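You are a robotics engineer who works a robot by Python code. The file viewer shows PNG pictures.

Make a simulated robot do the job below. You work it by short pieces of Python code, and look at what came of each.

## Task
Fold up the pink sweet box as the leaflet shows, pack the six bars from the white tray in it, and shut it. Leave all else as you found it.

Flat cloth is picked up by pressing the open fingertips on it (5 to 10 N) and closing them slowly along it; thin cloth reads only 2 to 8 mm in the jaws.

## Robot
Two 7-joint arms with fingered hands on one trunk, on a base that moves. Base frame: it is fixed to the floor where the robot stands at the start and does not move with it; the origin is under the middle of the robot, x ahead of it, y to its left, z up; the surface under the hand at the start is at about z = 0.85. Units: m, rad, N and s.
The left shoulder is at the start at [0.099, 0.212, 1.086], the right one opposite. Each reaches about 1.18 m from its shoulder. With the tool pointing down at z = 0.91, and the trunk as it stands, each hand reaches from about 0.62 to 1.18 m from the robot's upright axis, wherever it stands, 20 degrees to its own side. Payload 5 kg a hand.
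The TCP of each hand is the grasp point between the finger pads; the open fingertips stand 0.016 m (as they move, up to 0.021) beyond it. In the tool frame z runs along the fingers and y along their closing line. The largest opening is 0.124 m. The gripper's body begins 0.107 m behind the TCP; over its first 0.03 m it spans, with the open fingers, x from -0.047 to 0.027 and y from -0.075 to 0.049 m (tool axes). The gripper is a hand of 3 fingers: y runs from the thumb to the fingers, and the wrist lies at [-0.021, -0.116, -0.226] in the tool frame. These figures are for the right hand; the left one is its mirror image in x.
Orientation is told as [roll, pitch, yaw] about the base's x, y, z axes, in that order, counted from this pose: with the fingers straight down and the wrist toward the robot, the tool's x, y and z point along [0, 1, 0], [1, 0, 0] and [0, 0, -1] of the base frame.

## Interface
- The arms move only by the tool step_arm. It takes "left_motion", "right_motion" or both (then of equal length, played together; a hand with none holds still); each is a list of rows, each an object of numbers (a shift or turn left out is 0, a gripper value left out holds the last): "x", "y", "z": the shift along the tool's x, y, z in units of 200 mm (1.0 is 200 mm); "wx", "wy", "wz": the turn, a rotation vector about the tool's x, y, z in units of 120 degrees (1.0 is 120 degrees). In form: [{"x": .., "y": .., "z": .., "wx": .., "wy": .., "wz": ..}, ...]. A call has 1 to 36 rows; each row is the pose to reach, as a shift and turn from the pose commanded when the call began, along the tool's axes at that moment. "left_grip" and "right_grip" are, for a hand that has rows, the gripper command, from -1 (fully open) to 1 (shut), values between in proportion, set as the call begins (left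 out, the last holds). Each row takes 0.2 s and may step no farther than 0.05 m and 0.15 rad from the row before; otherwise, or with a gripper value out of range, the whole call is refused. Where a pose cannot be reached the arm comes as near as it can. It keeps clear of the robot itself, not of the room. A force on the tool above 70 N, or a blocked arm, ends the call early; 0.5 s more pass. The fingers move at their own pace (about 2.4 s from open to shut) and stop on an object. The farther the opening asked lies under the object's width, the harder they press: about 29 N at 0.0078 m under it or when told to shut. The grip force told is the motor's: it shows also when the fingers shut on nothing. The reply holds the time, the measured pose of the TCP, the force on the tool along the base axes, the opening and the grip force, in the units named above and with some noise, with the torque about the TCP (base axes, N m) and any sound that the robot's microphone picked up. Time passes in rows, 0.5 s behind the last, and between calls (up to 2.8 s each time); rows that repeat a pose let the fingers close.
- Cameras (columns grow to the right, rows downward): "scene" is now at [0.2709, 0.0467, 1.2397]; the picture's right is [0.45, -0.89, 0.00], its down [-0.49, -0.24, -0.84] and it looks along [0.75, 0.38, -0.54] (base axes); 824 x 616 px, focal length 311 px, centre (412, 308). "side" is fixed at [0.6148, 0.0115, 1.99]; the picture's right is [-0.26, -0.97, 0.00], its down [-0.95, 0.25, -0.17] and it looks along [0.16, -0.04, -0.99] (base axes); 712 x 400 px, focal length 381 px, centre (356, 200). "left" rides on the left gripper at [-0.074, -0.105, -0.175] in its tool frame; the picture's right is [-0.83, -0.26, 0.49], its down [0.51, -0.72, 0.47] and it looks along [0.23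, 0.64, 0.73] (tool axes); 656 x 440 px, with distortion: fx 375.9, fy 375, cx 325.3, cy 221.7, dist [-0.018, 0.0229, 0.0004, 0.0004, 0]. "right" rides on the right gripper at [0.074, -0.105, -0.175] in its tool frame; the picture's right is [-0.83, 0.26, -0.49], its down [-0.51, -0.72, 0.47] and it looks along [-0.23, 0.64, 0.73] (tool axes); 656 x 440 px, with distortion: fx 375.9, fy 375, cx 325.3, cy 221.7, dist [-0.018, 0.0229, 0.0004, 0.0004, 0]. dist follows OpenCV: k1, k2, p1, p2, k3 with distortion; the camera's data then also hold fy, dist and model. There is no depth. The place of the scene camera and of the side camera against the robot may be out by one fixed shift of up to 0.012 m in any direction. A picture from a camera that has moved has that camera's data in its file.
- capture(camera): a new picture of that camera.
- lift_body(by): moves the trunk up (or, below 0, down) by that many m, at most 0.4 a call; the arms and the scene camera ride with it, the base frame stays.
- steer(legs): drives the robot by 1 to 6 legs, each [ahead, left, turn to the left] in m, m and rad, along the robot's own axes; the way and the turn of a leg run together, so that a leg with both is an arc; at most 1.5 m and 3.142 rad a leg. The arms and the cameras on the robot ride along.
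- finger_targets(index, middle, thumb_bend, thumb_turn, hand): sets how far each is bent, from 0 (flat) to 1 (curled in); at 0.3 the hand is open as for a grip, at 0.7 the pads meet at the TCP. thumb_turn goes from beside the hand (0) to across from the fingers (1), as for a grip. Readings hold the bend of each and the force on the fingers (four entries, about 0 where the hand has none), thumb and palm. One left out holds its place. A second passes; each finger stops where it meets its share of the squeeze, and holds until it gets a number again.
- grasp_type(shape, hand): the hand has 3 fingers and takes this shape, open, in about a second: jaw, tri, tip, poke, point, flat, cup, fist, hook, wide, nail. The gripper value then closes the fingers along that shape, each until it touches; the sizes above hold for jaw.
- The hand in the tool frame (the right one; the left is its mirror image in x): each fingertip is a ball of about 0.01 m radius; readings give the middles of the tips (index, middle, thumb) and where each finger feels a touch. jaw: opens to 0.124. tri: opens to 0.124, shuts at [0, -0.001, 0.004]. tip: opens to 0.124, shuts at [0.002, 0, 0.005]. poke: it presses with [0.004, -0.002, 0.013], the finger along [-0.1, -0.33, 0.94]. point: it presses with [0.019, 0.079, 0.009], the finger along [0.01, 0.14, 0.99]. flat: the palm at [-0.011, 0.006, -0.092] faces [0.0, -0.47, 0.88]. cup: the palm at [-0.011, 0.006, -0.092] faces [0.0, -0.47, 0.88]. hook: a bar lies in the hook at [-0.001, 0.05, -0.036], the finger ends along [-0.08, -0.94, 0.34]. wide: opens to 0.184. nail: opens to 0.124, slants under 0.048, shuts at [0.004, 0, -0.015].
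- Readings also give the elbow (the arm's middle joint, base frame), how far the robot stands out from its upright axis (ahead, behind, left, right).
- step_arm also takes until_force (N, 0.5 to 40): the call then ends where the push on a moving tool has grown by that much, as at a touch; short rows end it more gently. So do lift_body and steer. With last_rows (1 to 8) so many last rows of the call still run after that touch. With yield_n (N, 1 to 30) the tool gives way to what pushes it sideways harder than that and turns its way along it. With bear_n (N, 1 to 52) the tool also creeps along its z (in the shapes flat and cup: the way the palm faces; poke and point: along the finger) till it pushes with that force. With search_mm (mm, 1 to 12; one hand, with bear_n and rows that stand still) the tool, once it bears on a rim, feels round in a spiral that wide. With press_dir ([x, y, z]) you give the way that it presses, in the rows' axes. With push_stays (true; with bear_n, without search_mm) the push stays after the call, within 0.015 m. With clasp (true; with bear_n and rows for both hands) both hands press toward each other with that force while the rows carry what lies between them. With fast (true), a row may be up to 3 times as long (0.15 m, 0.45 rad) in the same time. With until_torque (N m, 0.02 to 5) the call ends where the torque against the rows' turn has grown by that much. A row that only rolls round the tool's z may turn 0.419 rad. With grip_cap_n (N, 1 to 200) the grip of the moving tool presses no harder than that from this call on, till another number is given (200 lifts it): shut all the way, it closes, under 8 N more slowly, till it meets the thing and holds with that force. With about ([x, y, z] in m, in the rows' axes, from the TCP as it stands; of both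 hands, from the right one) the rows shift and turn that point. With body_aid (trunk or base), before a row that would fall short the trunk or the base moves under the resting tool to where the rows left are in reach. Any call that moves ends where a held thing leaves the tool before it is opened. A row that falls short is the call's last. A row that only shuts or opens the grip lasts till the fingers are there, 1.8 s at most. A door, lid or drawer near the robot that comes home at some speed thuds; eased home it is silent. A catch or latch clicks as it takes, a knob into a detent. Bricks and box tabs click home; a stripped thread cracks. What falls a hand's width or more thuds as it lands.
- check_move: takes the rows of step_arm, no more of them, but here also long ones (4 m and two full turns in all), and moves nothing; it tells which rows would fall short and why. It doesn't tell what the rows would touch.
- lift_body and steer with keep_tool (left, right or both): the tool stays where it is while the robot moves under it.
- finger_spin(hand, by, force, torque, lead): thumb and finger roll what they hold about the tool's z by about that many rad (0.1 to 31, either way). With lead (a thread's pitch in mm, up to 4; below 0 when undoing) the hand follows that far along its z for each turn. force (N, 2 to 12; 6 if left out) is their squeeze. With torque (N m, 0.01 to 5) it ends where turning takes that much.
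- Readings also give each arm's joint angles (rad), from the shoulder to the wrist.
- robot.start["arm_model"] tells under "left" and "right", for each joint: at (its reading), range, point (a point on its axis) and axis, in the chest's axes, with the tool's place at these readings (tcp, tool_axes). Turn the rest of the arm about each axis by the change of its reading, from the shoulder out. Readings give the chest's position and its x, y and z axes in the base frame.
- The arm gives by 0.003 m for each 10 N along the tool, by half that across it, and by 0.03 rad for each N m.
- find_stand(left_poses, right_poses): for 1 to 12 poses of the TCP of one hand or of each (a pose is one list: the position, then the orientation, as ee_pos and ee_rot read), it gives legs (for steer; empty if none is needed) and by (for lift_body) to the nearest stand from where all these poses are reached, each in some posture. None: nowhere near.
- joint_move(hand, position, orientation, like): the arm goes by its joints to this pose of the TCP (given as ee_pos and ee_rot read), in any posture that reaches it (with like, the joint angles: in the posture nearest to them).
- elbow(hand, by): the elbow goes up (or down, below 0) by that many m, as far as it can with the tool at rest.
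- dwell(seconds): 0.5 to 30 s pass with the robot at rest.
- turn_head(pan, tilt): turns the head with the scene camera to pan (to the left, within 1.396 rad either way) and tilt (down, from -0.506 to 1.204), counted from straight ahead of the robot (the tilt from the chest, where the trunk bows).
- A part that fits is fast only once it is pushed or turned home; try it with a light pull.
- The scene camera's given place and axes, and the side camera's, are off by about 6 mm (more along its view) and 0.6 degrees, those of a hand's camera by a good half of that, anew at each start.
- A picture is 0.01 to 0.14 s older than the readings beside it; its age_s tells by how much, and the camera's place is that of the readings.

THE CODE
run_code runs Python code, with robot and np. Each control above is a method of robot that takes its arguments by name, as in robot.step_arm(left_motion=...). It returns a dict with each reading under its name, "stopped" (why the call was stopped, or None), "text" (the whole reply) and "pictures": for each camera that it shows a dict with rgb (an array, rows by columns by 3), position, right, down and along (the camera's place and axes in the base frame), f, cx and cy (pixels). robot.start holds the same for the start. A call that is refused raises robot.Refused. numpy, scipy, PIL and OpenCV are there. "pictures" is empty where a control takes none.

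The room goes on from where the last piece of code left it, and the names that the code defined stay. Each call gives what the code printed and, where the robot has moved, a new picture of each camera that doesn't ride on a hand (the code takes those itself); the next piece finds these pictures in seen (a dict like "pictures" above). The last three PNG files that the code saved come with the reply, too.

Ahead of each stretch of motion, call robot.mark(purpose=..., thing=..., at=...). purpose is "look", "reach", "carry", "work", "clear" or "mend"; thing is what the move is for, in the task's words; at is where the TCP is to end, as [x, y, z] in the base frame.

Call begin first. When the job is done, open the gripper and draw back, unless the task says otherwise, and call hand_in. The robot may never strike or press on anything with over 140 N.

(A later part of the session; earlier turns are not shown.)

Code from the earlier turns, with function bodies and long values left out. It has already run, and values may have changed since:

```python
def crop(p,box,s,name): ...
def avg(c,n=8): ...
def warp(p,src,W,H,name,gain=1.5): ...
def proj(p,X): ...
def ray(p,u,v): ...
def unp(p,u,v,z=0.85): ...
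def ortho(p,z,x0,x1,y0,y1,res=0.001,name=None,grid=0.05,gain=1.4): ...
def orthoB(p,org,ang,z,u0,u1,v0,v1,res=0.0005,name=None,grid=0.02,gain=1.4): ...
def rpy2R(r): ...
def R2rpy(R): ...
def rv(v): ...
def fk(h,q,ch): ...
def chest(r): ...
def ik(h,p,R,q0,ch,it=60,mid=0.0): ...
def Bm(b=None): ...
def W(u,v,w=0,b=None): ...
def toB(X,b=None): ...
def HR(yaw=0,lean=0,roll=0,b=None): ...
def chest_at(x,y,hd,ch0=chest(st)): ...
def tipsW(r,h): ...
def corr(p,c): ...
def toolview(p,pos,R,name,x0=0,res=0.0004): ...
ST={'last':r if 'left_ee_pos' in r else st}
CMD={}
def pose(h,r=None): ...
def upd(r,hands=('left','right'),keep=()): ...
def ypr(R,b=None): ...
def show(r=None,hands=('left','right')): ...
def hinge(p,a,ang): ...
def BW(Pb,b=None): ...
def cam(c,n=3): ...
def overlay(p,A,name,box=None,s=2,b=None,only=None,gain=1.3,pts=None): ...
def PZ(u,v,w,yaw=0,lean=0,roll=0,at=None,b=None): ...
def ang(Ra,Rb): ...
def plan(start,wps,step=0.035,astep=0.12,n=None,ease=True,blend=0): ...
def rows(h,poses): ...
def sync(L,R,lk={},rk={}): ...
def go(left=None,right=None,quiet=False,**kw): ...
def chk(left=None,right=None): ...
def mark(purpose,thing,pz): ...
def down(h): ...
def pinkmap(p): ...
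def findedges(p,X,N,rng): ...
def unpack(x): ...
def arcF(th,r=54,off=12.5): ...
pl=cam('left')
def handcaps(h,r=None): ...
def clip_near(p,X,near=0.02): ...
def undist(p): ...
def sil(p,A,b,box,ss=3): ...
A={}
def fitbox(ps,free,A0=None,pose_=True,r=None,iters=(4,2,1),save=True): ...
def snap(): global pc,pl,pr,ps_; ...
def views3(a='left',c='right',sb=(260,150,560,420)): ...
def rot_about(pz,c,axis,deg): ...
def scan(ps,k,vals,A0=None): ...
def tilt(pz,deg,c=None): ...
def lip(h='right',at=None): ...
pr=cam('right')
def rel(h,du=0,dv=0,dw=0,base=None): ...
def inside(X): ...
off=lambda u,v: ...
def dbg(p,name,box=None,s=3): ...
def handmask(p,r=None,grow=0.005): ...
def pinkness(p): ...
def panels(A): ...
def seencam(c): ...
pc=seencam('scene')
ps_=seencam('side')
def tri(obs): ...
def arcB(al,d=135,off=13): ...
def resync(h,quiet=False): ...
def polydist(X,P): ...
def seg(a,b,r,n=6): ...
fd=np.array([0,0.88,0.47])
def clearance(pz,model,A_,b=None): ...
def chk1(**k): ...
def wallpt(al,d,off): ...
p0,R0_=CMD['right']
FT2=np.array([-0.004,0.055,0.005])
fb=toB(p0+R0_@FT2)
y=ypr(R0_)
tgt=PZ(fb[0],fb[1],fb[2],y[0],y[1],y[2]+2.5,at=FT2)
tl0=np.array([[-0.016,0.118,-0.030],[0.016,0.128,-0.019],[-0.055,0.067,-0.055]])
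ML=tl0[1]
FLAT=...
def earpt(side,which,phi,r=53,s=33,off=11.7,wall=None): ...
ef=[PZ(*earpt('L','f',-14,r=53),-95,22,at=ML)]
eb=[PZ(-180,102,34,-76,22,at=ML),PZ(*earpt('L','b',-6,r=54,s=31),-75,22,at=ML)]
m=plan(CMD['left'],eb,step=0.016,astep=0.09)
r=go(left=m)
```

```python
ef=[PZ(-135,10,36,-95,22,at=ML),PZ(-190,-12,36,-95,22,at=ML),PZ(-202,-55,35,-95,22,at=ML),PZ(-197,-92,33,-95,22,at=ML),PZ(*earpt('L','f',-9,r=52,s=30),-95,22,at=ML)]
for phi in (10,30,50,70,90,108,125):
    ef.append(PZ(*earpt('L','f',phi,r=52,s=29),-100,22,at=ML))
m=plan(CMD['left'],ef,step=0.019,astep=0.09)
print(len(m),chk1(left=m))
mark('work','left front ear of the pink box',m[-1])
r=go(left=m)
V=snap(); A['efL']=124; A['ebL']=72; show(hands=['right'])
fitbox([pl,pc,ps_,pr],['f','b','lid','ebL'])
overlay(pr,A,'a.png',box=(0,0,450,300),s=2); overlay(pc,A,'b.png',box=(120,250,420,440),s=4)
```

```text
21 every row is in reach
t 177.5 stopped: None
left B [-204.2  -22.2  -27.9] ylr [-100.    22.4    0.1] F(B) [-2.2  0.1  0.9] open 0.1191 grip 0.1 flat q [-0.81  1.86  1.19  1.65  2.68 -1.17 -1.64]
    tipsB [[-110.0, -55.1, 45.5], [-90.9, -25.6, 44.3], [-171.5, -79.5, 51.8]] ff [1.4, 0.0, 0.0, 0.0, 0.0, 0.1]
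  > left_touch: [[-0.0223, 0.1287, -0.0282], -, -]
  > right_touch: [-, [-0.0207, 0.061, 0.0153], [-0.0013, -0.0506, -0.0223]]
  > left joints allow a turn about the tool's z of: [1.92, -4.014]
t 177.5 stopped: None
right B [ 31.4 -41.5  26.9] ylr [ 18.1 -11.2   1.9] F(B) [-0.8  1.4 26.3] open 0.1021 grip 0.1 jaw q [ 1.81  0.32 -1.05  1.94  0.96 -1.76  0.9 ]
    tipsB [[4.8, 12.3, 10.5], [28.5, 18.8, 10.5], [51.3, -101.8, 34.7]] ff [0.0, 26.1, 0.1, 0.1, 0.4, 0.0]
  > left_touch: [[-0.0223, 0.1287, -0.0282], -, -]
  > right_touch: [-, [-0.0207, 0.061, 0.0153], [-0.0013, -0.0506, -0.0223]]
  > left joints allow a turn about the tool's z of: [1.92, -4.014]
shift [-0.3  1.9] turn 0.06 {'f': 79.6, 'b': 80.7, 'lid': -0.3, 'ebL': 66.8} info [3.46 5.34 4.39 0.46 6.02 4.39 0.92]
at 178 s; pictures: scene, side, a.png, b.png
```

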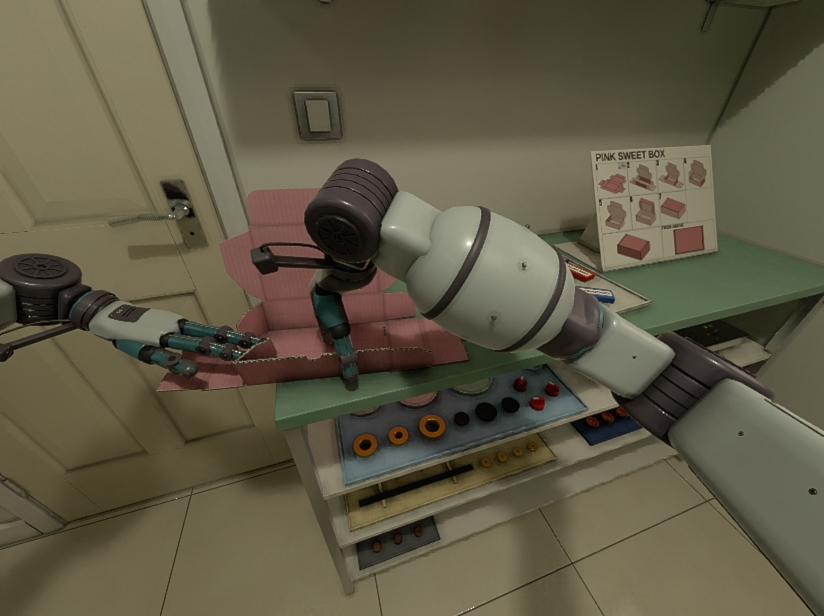

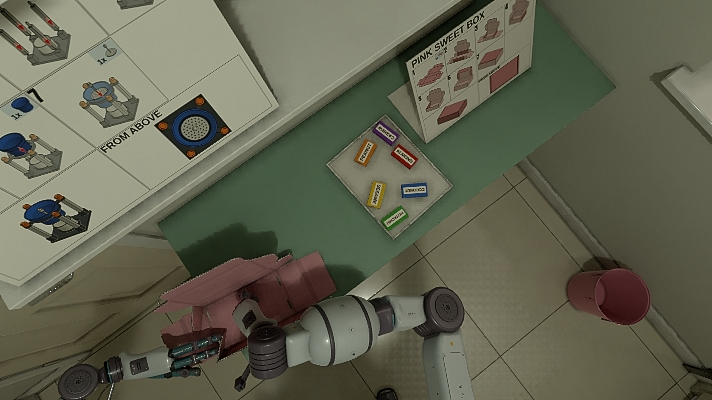

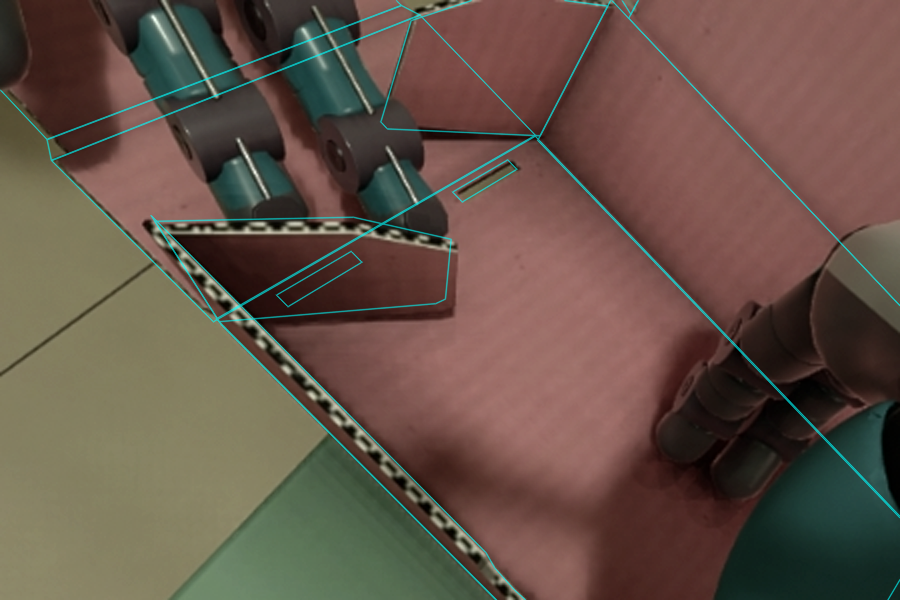

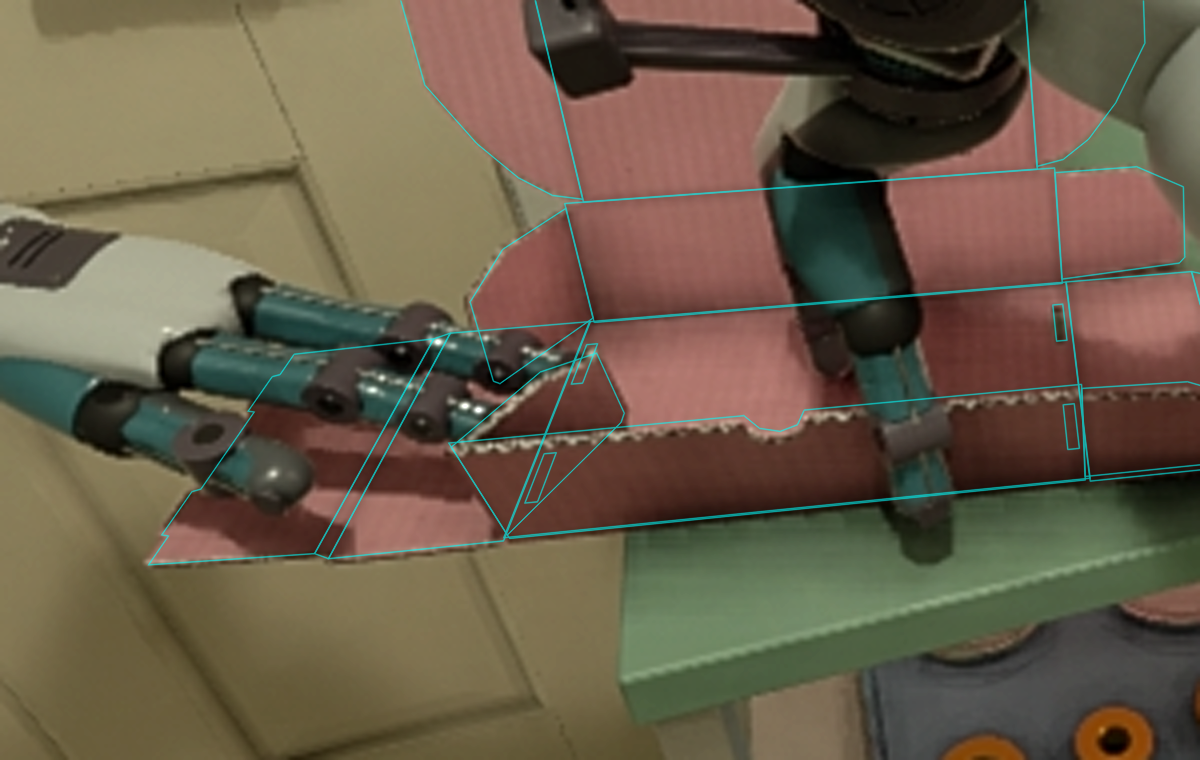

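```python
A.update(efL=66,ebL=67)
def sidept(side,sig,r=106,off=11.7,v=0):
    m=-1 if side=='L' else 1; s=np.radians(sig)
    return np.array([m*(115.2+r*np.cos(s)+off*np.sin(s)),v,r*np.sin(s)-off*np.cos(s)])
def rollpt(side,psi,r=45,off=11.7,v=0,sig=90):
    m=-1 if side=='L' else 1; d=lambda a:np.array([np.cos(np.radians(a)),np.sin(np.radians(a))])
    x=64.2*d(sig)+6.4*d(sig+psi/2)+r*d(sig+psi)+off*d(sig+psi-90)
    return np.array([m*(115.2+x[0]),v,x[1]])
out=[PZ(-170,-22,38,-97,22,at=ML),PZ(-255,-4,28,-92,23,at=ML),PZ(-276,4,6,-90,24,at=ML),PZ(-270,6,-21,-90,25,at=ML),PZ(-226,6,-21,-90,26,at=ML)]
for P in out: print(clearance(P,FLAT,A))
up=[PZ(*sidept('L',s,110,v=6),-90,l,at=ML) for s,l in ((5,26),(20,26),(35,25),(50,24),(65,22),(80,20),(93,18))]
for s,P in zip((5,20,35,50,65,80,93),up): print(s,clearance(P,FLAT,{**A,'sL':s}))
m=plan(CMD['left'],out+up,step=0.02,blend=0); print(len(m),chk1(left=m))
```

```text
{'idx': (31.7, 'iL'), 'mid': (19.1, 'efL'), 'th': (37.4, 'iL')}
{'idx': (27.0, 'iL'), 'mid': (16.5, 'iL'), 'th': (74.8, 'iL')}
{'idx': (29.6, 'iL'), 'mid': (17.9, 'iL'), 'th': (85.0, 'iL')}
{'idx': (25.7, 'iL'), 'mid': (20.0, 'iL'), 'th': (79.2, 'iL')}
{'idx': (4.1, 'iL'), 'mid': (9.3, 'iL'), 'th': (38.1, 'iL')}
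5 {'idx': (-3.8, 'iL'), 'mid': (0.5, 'iL'), 'th': (36.6, 'iL')}
20 {'idx': (-0.0, 'iL'), 'mid': (0.4, 'iL'), 'th': (41.6, 'iL')}
35 {'idx': (3.5, 'iL'), 'mid': (0.3, 'iL'), 'th': (47.2, 'iL')}
50 {'idx': (6.8, 'iL'), 'mid': (0.2, 'iL'), 'th': (53.2, 'iL')}
65 {'idx': (9.4, 'iL'), 'mid': (0.0, 'iL'), 'th': (58.6, 'iL')}
80 {'idx': (11.6, 'iL'), 'mid': (-0.2, 'iL'), 'th': (63.7, 'iL')}
93 {'idx': (12.9, 'iL'), 'mid': (-0.4, 'iL'), 'th': (67.0, 'iL')}
25 every row is in reach
at 178 s; pictures: scene, side
```

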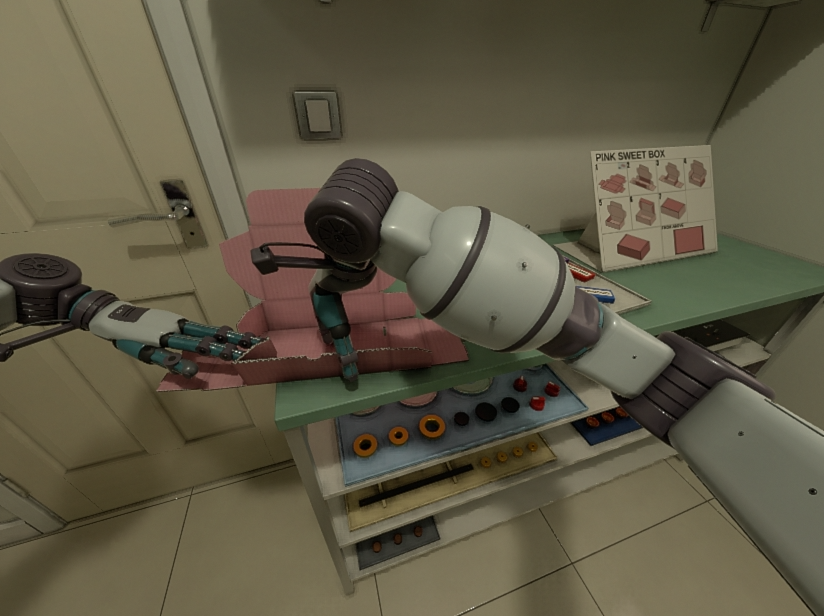

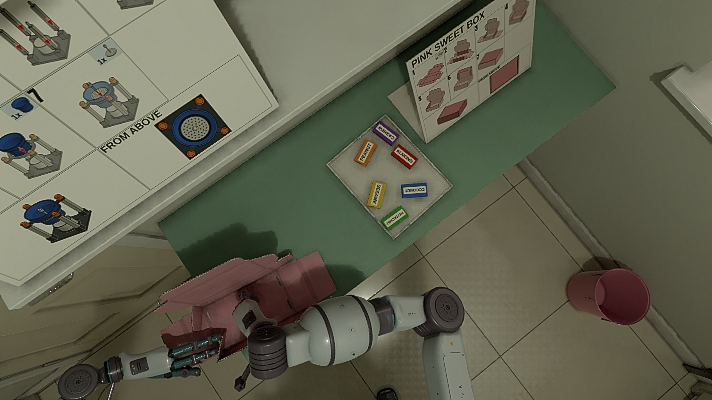

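```python
out=[PZ(-170,-22,38,-97,22,at=ML),PZ(-255,-4,28,-92,23,at=ML),PZ(-278,4,6,-90,24,at=ML),PZ(-273,6,-25,-90,25,at=ML),PZ(-228,6,-25,-90,26,at=ML)]
up=[PZ(*sidept('L',s,r_,off=13,v=6),-90,l,at=ML) for s,l,r_ in ((5,26,108),(20,26,107),(35,25,107),(50,24,107),(65,22,108),(80,20,108),(93,18,108))]
m1=plan(CMD['left'],out,step=0.026,ease=True); m2=plan(out[-1],up,step=0.016)
print(len(m1),len(m2),chk1(left=m1+m2))
mark('work','left side wall of the pink box',m2[-1])
r=go(left=m1+m2)
V=snap(); A.update(sL=91,efL=91,ebL=91); show(hands=['right'])
fitbox([pl,pc,ps_,pr],['f','b','lid','sL','iL'])
overlay(pr,A,'a.png',box=(0,0,450,300),s=2); overlay(pc,A,'b.png',box=(120,220,420,420),s=4)
```

```text
13 14 every row is in reach
t 184.4 stopped: None
left B [-237.4   -9.1   52.4] ylr [-89.8  18.8  -0.1] F(B) [-1.1 -0.2 -0.1] open 0.1191 grip 0.1 flat q [-0.61  1.78  1.18  1.7   2.58 -1.16 -1.37]
    tipsB [[-134.5, -24.6, 119.6], [-120.5, 7.2, 117.6], [-190.2, -59.4, 129.5]] ff [0.0, 0.7, 0.1, 0.0, 0.0, 0.0]
  > left_touch: [-, [0.0086, 0.1433, -0.0224], -]
  > right_touch: [-, [-0.0208, 0.0624, 0.016], [-0.0021, -0.0515, -0.02]]
  > left joints allow a turn about the tool's z of: [2.094, -3.84]
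t 184.4 stopped: None
right B [ 32.8 -44.3  27.7] ylr [ 17.9 -11.8   1.9] F(B) [ 0.9 -3.7 22.9] open 0.1018 grip 0.0 jaw q [ 1.82  0.31 -1.05  1.93  0.97 -1.78  0.91]
    tipsB [[6.4, 9.4, 10.6], [28.9, 16.4, 8.8], [51.5, -102.7, 36.5]] ff [0.0, 23.0, 0.0, 0.0, 0.8, 0.1]
  > left_touch: [-, [0.0086, 0.1433, -0.0224], -]
  > right_touch: [-, [-0.0208, 0.0624, 0.016], [-0.0021, -0.0515, -0.02]]
  > left joints allow a turn about the tool's z of: [2.094, -3.84]
shift [-0.3  2.7] turn -0.46 {'f': 74.2, 'b': 76.6, 'lid': -6.2, 'sL': 87.6, 'iL': 12.5} info [3.5  4.76 2.84 1.72 5.79 4.62 3.8  1.49]
at 184 s; pictures: scene, side, a.png, b.png
```

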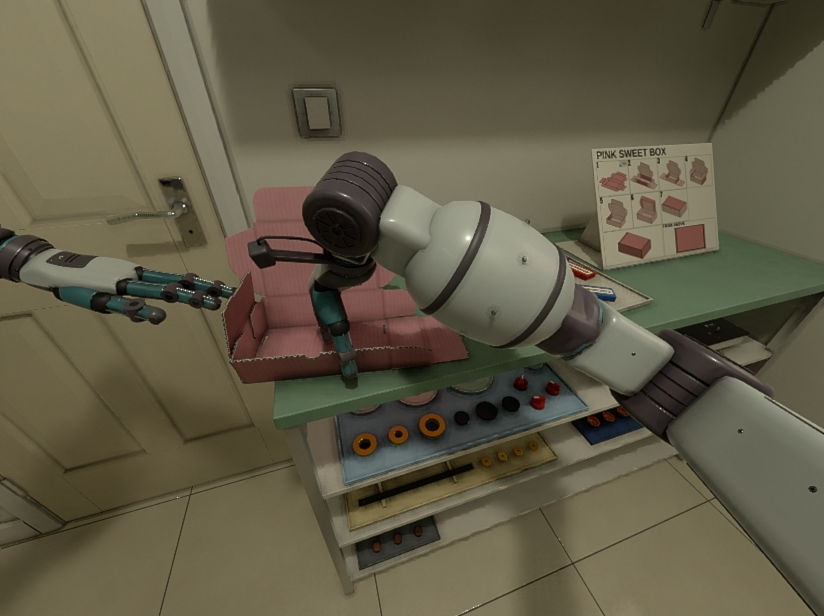

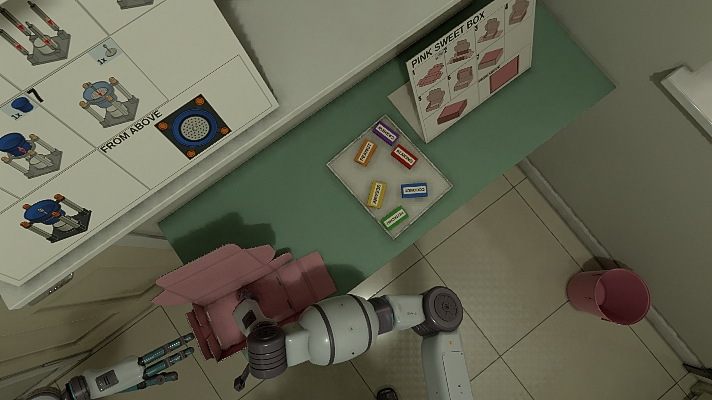

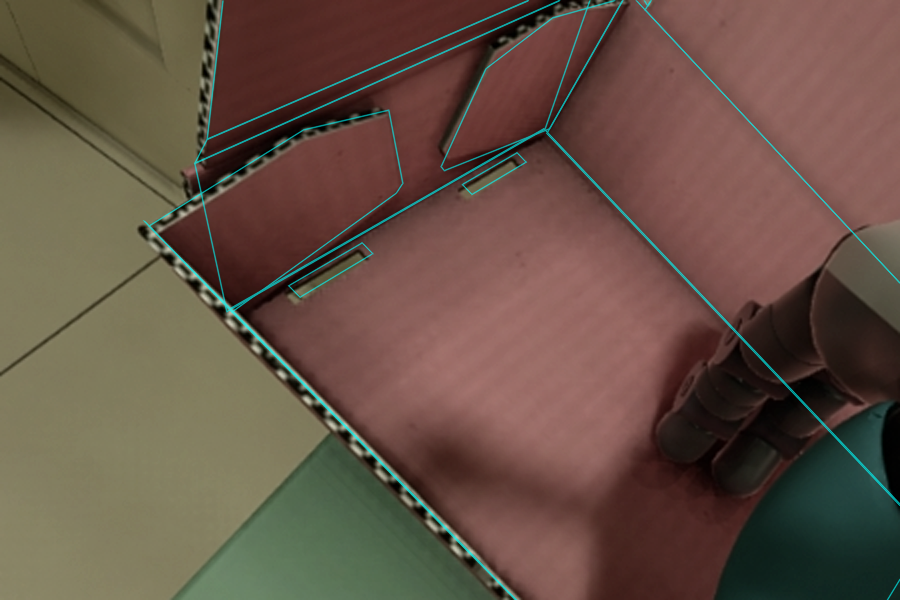

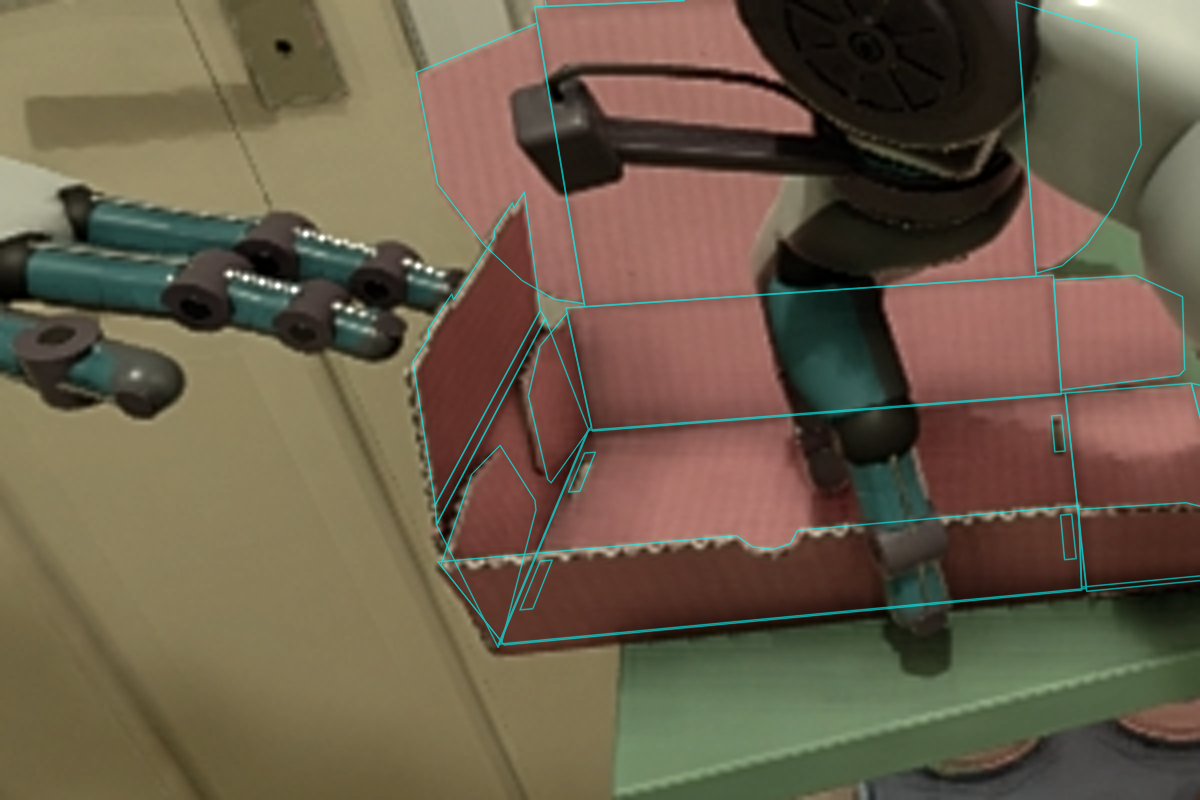

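```python
MLn=np.array(ST['last']['left_fingertips'][1]); print(MLn)
ro=[PZ(*rollpt('L',psi,r=r_,off=o,v=4),-90,l,at=MLn) for psi,r_,o,l in ((25,45,14,16),(45,44,14,14),(65,43,13,11),(85,42,12,8),(103,42,11,5),(120,42,10,2))]
for psi,P in zip((25,45,65,85,103,120),ro): print(psi,toB(P[0]+P[1]@MLn).round(),clearance(P,FLAT,{**A,'sL':90,'iL':psi}))
m=plan(CMD['left'],ro,step=0.011)
print(len(m),chk1(left=m))
mark('work','left inner wall of the pink box',m[-1])
r=go(left=m)
V=snap(); A.update(iL=105,sL=90); show(hands=['right'])
fitbox([pl,pc,ps_,pr],['f','b','lid','sL','iL'])
overlay(pr,A,'a.png',box=(0,0,450,300),s=2); overlay(pc,A,'b.png',box=(120,220,420,420),s=4); overlay(pl,None,'c.png',s=1)
```

```text
[ 0.016  0.132 -0.024]
25 [-107.    4.  117.] {'idx': (15.9, 'iL'), 'mid': (1.1, 'iL'), 'th': (68.3, 'iL')}
45 [-92.   4. 111.] {'idx': (13.5, 'iL'), 'mid': (-1.0, 'iL'), 'th': (58.7, 'iL')}
65 [-78.   4. 100.] {'idx': (9.3, 'iL'), 'mid': (-3.8, 'iL'), 'th': (44.8, 'pL')}
85 [-70.   4.  85.] {'idx': (4.4, 'iL'), 'mid': (-6.1, 'iL'), 'th': (31.2, 'iL')}
103 [-67.   4.  69.] {'idx': (-0.4, 'iL'), 'mid': (-7.8, 'iL'), 'th': (20.3, 'pL')}
120 [-68.   4.  55.] {'idx': (-6.6, 'iL'), 'mid': (-11.5, 'iL'), 'th': (12.0, 'pL')}
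8 every row is in reach
t 186.5 stopped: None
left B [-198.2  -10.8   32.8] ylr [-89.3   5.1   0.1] F(B) [-5.1  0.7 10.7] open 0.0 grip 0.0 flat q [-0.58  1.87  1.17  1.78  2.31 -1.11 -1.13]
    tipsB [[-80.9, -25.0, 74.8], [-66.6, 6.7, 73.4], [-133.6, -60.9, 96.3]] ff [3.6, 7.4, 0.1, 0.1, 0.0, 0.0]
  > left_touch: [[-0.0157, 0.1186, -0.0242], [0.0147, 0.1338, -0.0216], -]
  > right_touch: [-, [-0.0207, 0.063, 0.0159], -]
  > left joints allow a turn about the tool's z of: [2.269, -3.491]
t 186.5 stopped: None
right B [ 33.4 -47.2  27.8] ylr [ 18.3 -11.7   1.8] F(B) [ 1.3 -1.3 24.6] open 0.1018 grip 0.1 jaw q [ 1.82  0.31 -1.04  1.93  0.97 -1.78  0.9 ]
    tipsB [[6.6, 6.4, 10.8], [29.8, 14.2, 10.1], [52.9, -106.4, 37.6]] ff [0.1, 24.2, 0.0, 0.0, 0.3, 0.0]
  > left_touch: [[-0.0157, 0.1186, -0.0242], [0.0147, 0.1338, -0.0216], -]
  > right_touch: [-, [-0.0207, 0.063, 0.0159], -]
  > left joints allow a turn about the tool's z of: [2.269, -3.491]
shift [ 0.8 -0.1] turn 0.03 {'f': 74.3, 'b': 79.4, 'lid': -7.5, 'sL': 93.1, 'iL': 105.1} info [3.36 4.35 3.01 2.58 5.9  4.24 0.75 0.  ]
at 187 s; pictures: scene, side, a.png, b.png, c.png
```

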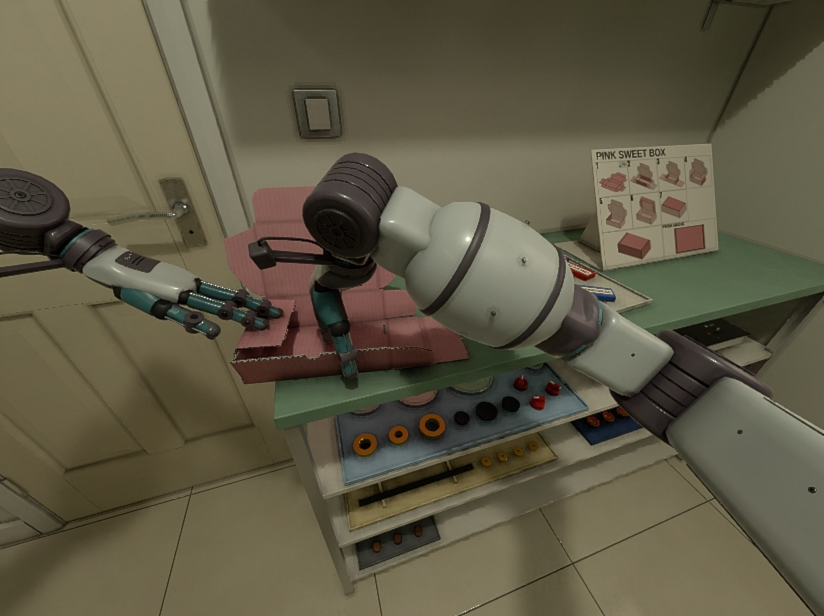

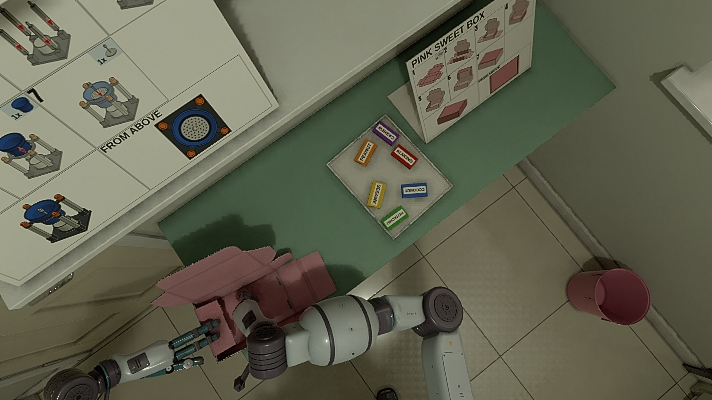

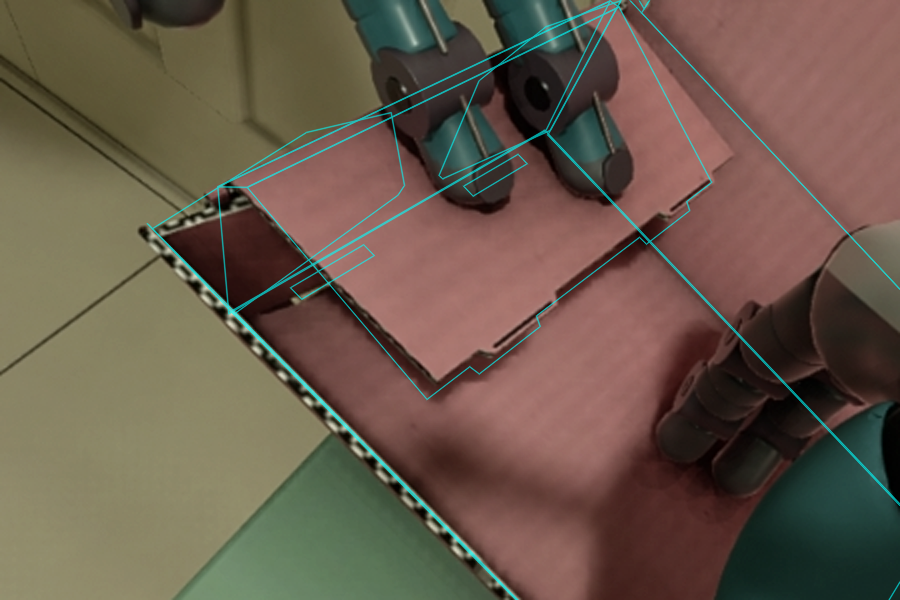

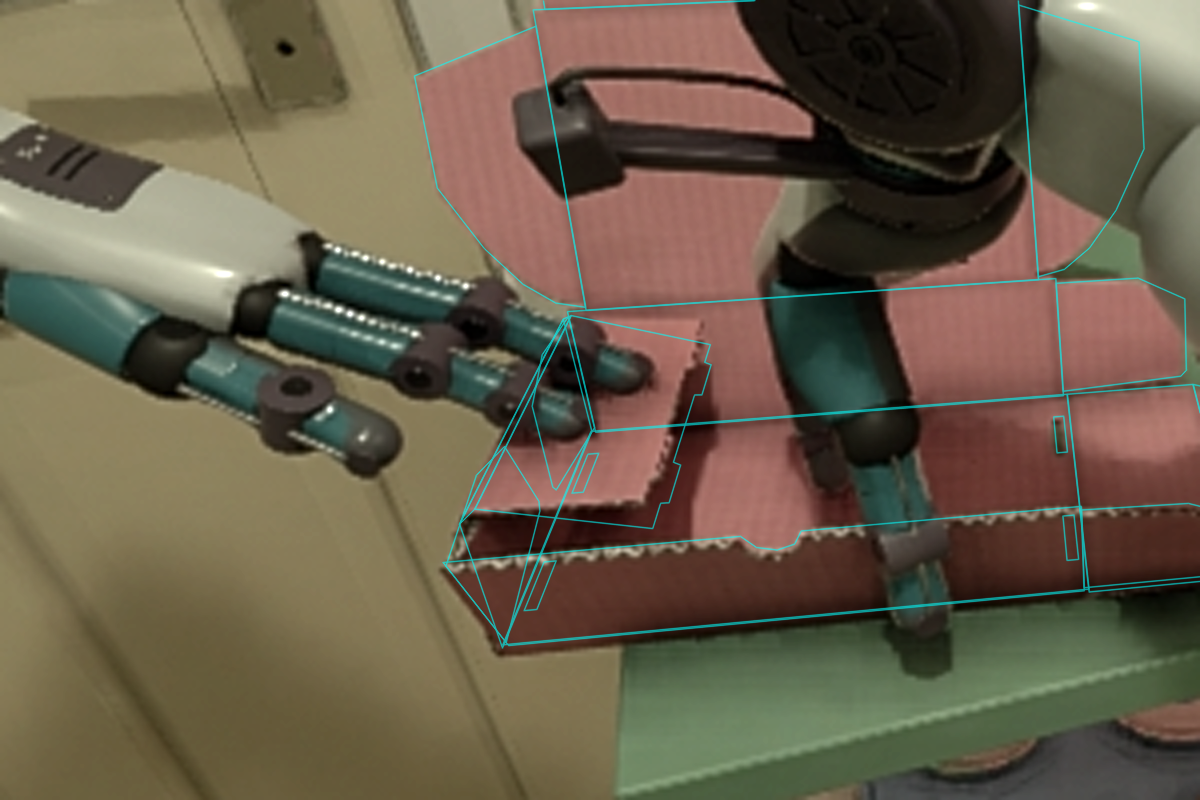

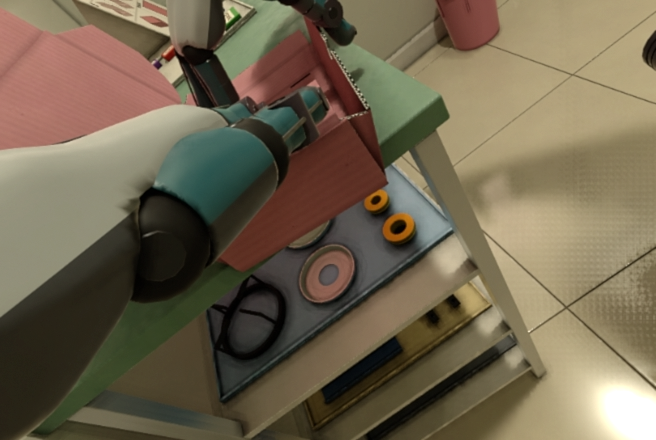

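```python
pr=cam('right',6); pl=cam('left',6); pc=cam('scene',6)
overlay(pr,None,'a.png',box=(50,60,200,170),s=7,gain=1.8); overlay(pl,None,'c.png',box=(290,20,410,200),s=5,gain=1.8); overlay(pc,None,'b.png',box=(220,280,320,390),s=8,gain=1.8)
```

```text
at 187 s; pictures: a.png, c.png, b.png
```

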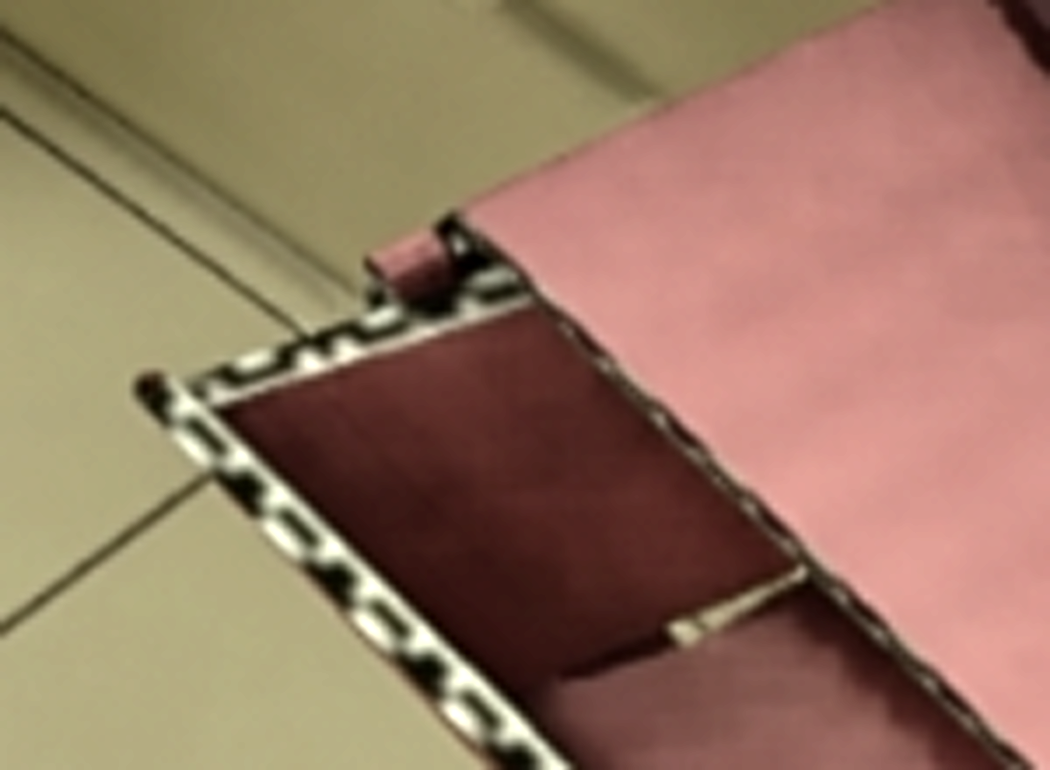

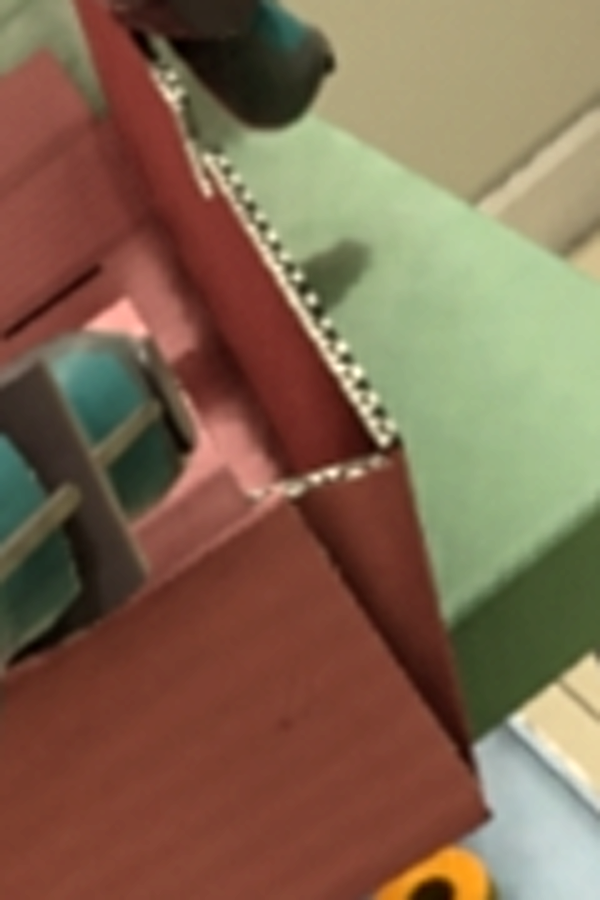

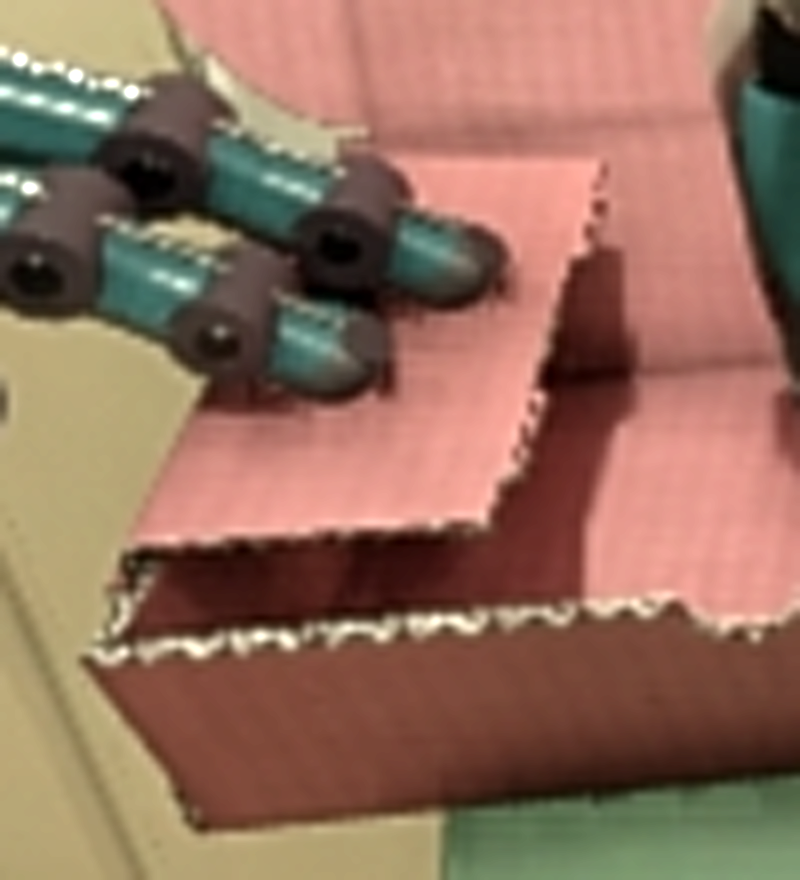

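```python
resync('right')
y=ypr(CMD['right'][1]); d=10*np.array([-np.sin(np.radians(y[0])),np.cos(np.radians(y[0]))])
tgt=rel('right',d[0],d[1],0); tgt=(tgt[0],tgt[1]@rv([0,np.radians(-0.8),0]))
m=plan(CMD['right'],[tgt],n=3,ease=False); m+= [m[-1]]*2
mark('work','front wall of the pink box',m[-1])
r=go(right=m,right_grip=1-2*97.5/124,bear_n=22,press_dir=down('right'),push_stays=True)
show(hands=['left']); print(r['right_fingertips'])
V=snap(); A['f']=86; A['iL']=100
fitbox([pl,pc,ps_,pr],['f','b','lid','sL'])
overlay(pr,A,'a.png',box=(0,0,450,300),s=2); overlay(pc,A,'b.png',box=(160,220,420,400),s=4)
```

```text
right cmd [ 33.7 -47.6  15. ] [ 18.6 -14.3   2.8] meas [ 32.6 -47.1  27.8] [ 18.2 -11.7   1.8] res 0.0011
t 188.1 stopped: None
right B [ 30.  -39.   25.6] ylr [ 18.6 -12.1   1.7] F(B) [ 1.6 -3.5 20.7] open 0.0911 grip 1.0 jaw q [ 1.82  0.3  -1.05  1.9   0.97 -1.77  0.88]
    tipsB [[6.0, 4.6, 10.4], [29.0, 14.5, 10.3], [48.0, -94.0, 33.8]] ff [8.8, 10.0, 0.1, 0.1, 3.9, 0.0]
  > left_touch: [[-0.0164, 0.116, -0.0212], [0.0147, 0.1296, -0.017], -]
  > right_touch: [[0.013, 0.0554, 0.0163], [-0.0198, 0.0524, 0.015], [-0.0024, -0.0499, -0.0252]]
  > right joints allow a turn about the tool's z of: [2.618, -3.491]
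t 188.1 stopped: None
left B [-197.3  -10.6   34.1] ylr [-89.6   5.6   0.3] F(B) [-1.7  0.4 13.7] open 0.1187 grip 0.0 flat q [-0.58  1.87  1.17  1.78  2.32 -1.1  -1.14]
    tipsB [[-82.9, -25.8, 73.7], [-69.4, 6.2, 71.7], [-133.5, -61.1, 98.0]] ff [1.1, 12.4, 0.0, 0.0, 0.0, 0.0]
  > left_touch: [[-0.0164, 0.116, -0.0212], [0.0147, 0.1296, -0.017], -]
  > right_touch: [[0.013, 0.0554, 0.0163], [-0.0198, 0.0524, 0.015], [-0.0024, -0.0499, -0.0252]]
  > right joints allow a turn about the tool's z of: [2.618, -3.491]
[[0.0087, 0.0511, 0.0049], [-0.0163, 0.0531, 0.0038], [0.0003, -0.0583, 0.0041]]
shift [-1.6 -3.2] turn 0.03 {'f': 90.9, 'b': 74.6, 'lid': -2.6, 'sL': 93.0} info [3.49 4.61 3.   0.35 5.94 4.28 2.77]
at 188 s; pictures: scene, side, a.png, b.png
```

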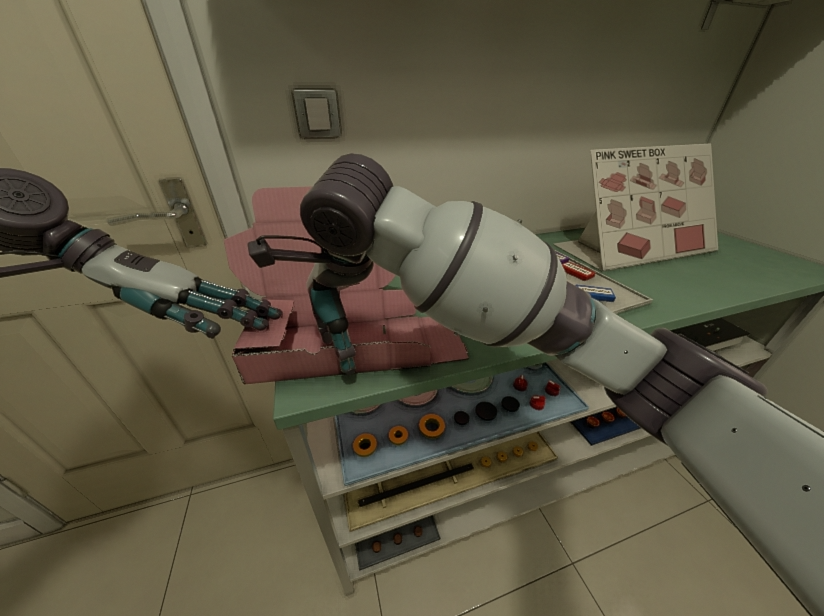

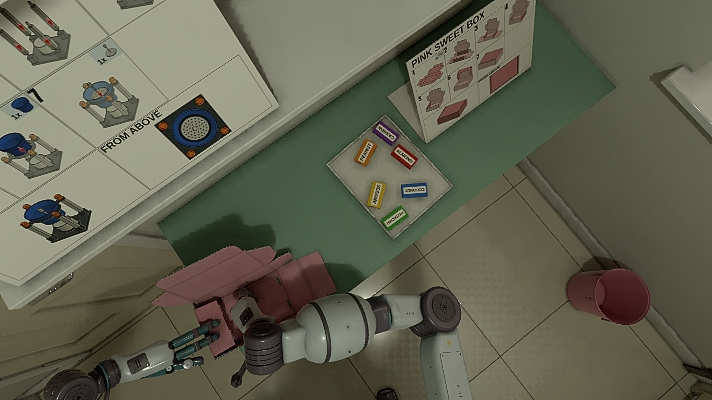

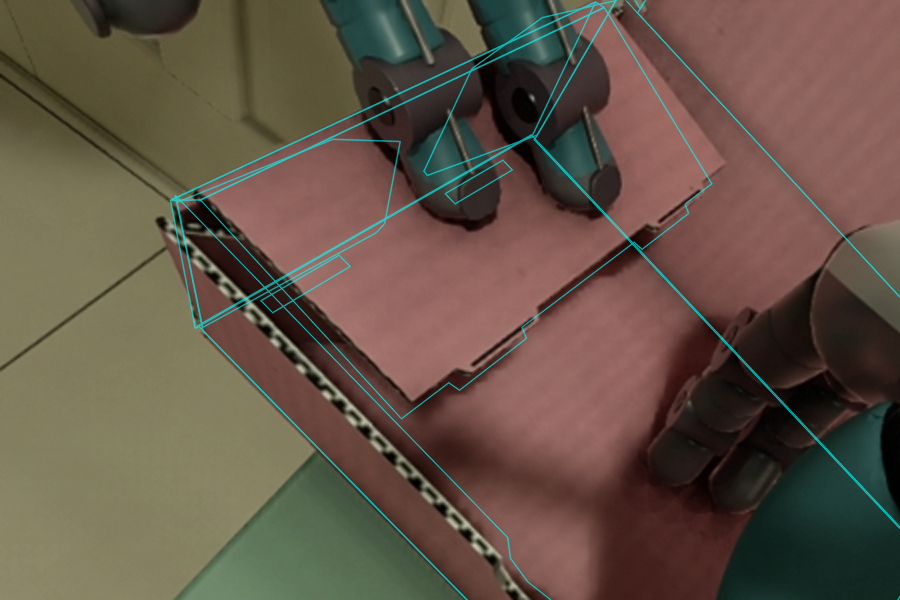

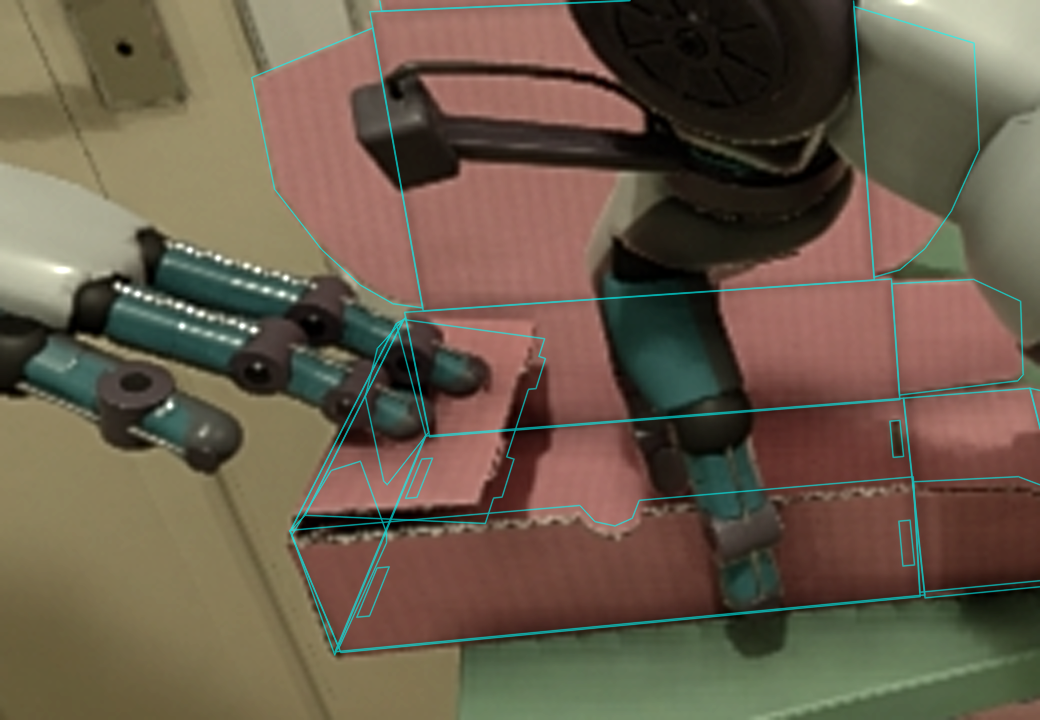

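```python
resync('left')
wp=[PZ(-76,5,92,-90,7,at=ML),PZ(-100,6,110,-90,11,at=ML),PZ(-140,10,120,-90,15,at=ML),PZ(-178,25,130,-90,18,at=ML),PZ(-200,60,145,-90,20,at=ML)]
m=plan(CMD['left'],wp,step=0.018)
print(len(m),chk1(left=m))
mark('mend','left side wall of the pink box',m[-1])
r=go(left=m); show(hands=['right'])
V=snap(); A.update(f=85,iL=50,sL=58,efL=82,ebL=80,b=80,lid=-2)
fitbox([pl,pc,ps_,pr],['f','b','lid','sL','iL'])
overlay(pr,A,'a.png',box=(0,0,450,300),s=2); overlay(pc,A,'b.png',box=(160,220,420,400),s=4); overlay(pl,A,'c.png',box=(200,0,656,440),s=2)
```

```text
left cmd [-197.5   -8.1   26.6] [-90.1   2.5  -0.3] meas [-195.7   -7.3   34.1] [-89.6   5.6   0.3] res 0.0005
12 every row is in reach
t 191.3 stopped: None
left B [-314.    42.9   84.6] ylr [-90.   19.8   0.2] F(B) [-0.6  0.1  1. ] open 0.1187 grip 0.0 flat q [-0.65  1.85  1.24  1.4   2.64 -1.37 -1.48]
    tipsB [[-211.6, 27.4, 152.5], [-198.9, 57.1, 150.9], [-268.2, -8.0, 162.2]] ff [0.0, 0.0, 0.1, 0.0, 0.1, 0.0]
  > right_touch: [[0.0126, 0.0542, 0.0167], [-0.0215, 0.0518, 0.0152], [-0.0031, -0.0491, -0.0251]]
  > left joints allow a turn about the tool's z of: [1.745, -4.189]
t 191.3 stopped: None
right B [ 32.2 -35.1  25.3] ylr [ 18.5 -12.2   1.8] F(B) [ 2.3 -4.  22.1] open 0.0881 grip 0.2 jaw q [ 1.82  0.3  -1.05  1.9   0.97 -1.77  0.88]
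    tipsB [[9.6, 7.9, 10.1], [30.6, 17.5, 9.5], [50.0, -89.1, 34.1]] ff [12.0, 8.9, 0.1, 0.0, 1.6, 0.1]
  > right_touch: [[0.0126, 0.0542, 0.0167], [-0.0215, 0.0518, 0.0152], [-0.0031, -0.0491, -0.0251]]
  > left joints allow a turn about the tool's z of: [1.745, -4.189]
shift [ 0.3 -0.1] turn 0.13 {'f': 88.3, 'b': 71.9, 'lid': 1.5, 'sL': 48.6, 'iL': 53.1} info [3.14 5.44 3.78 0.67 5.36 4.01 2.97 1.83]
at 191 s; pictures: scene, side, a.png, b.png, c.png
```

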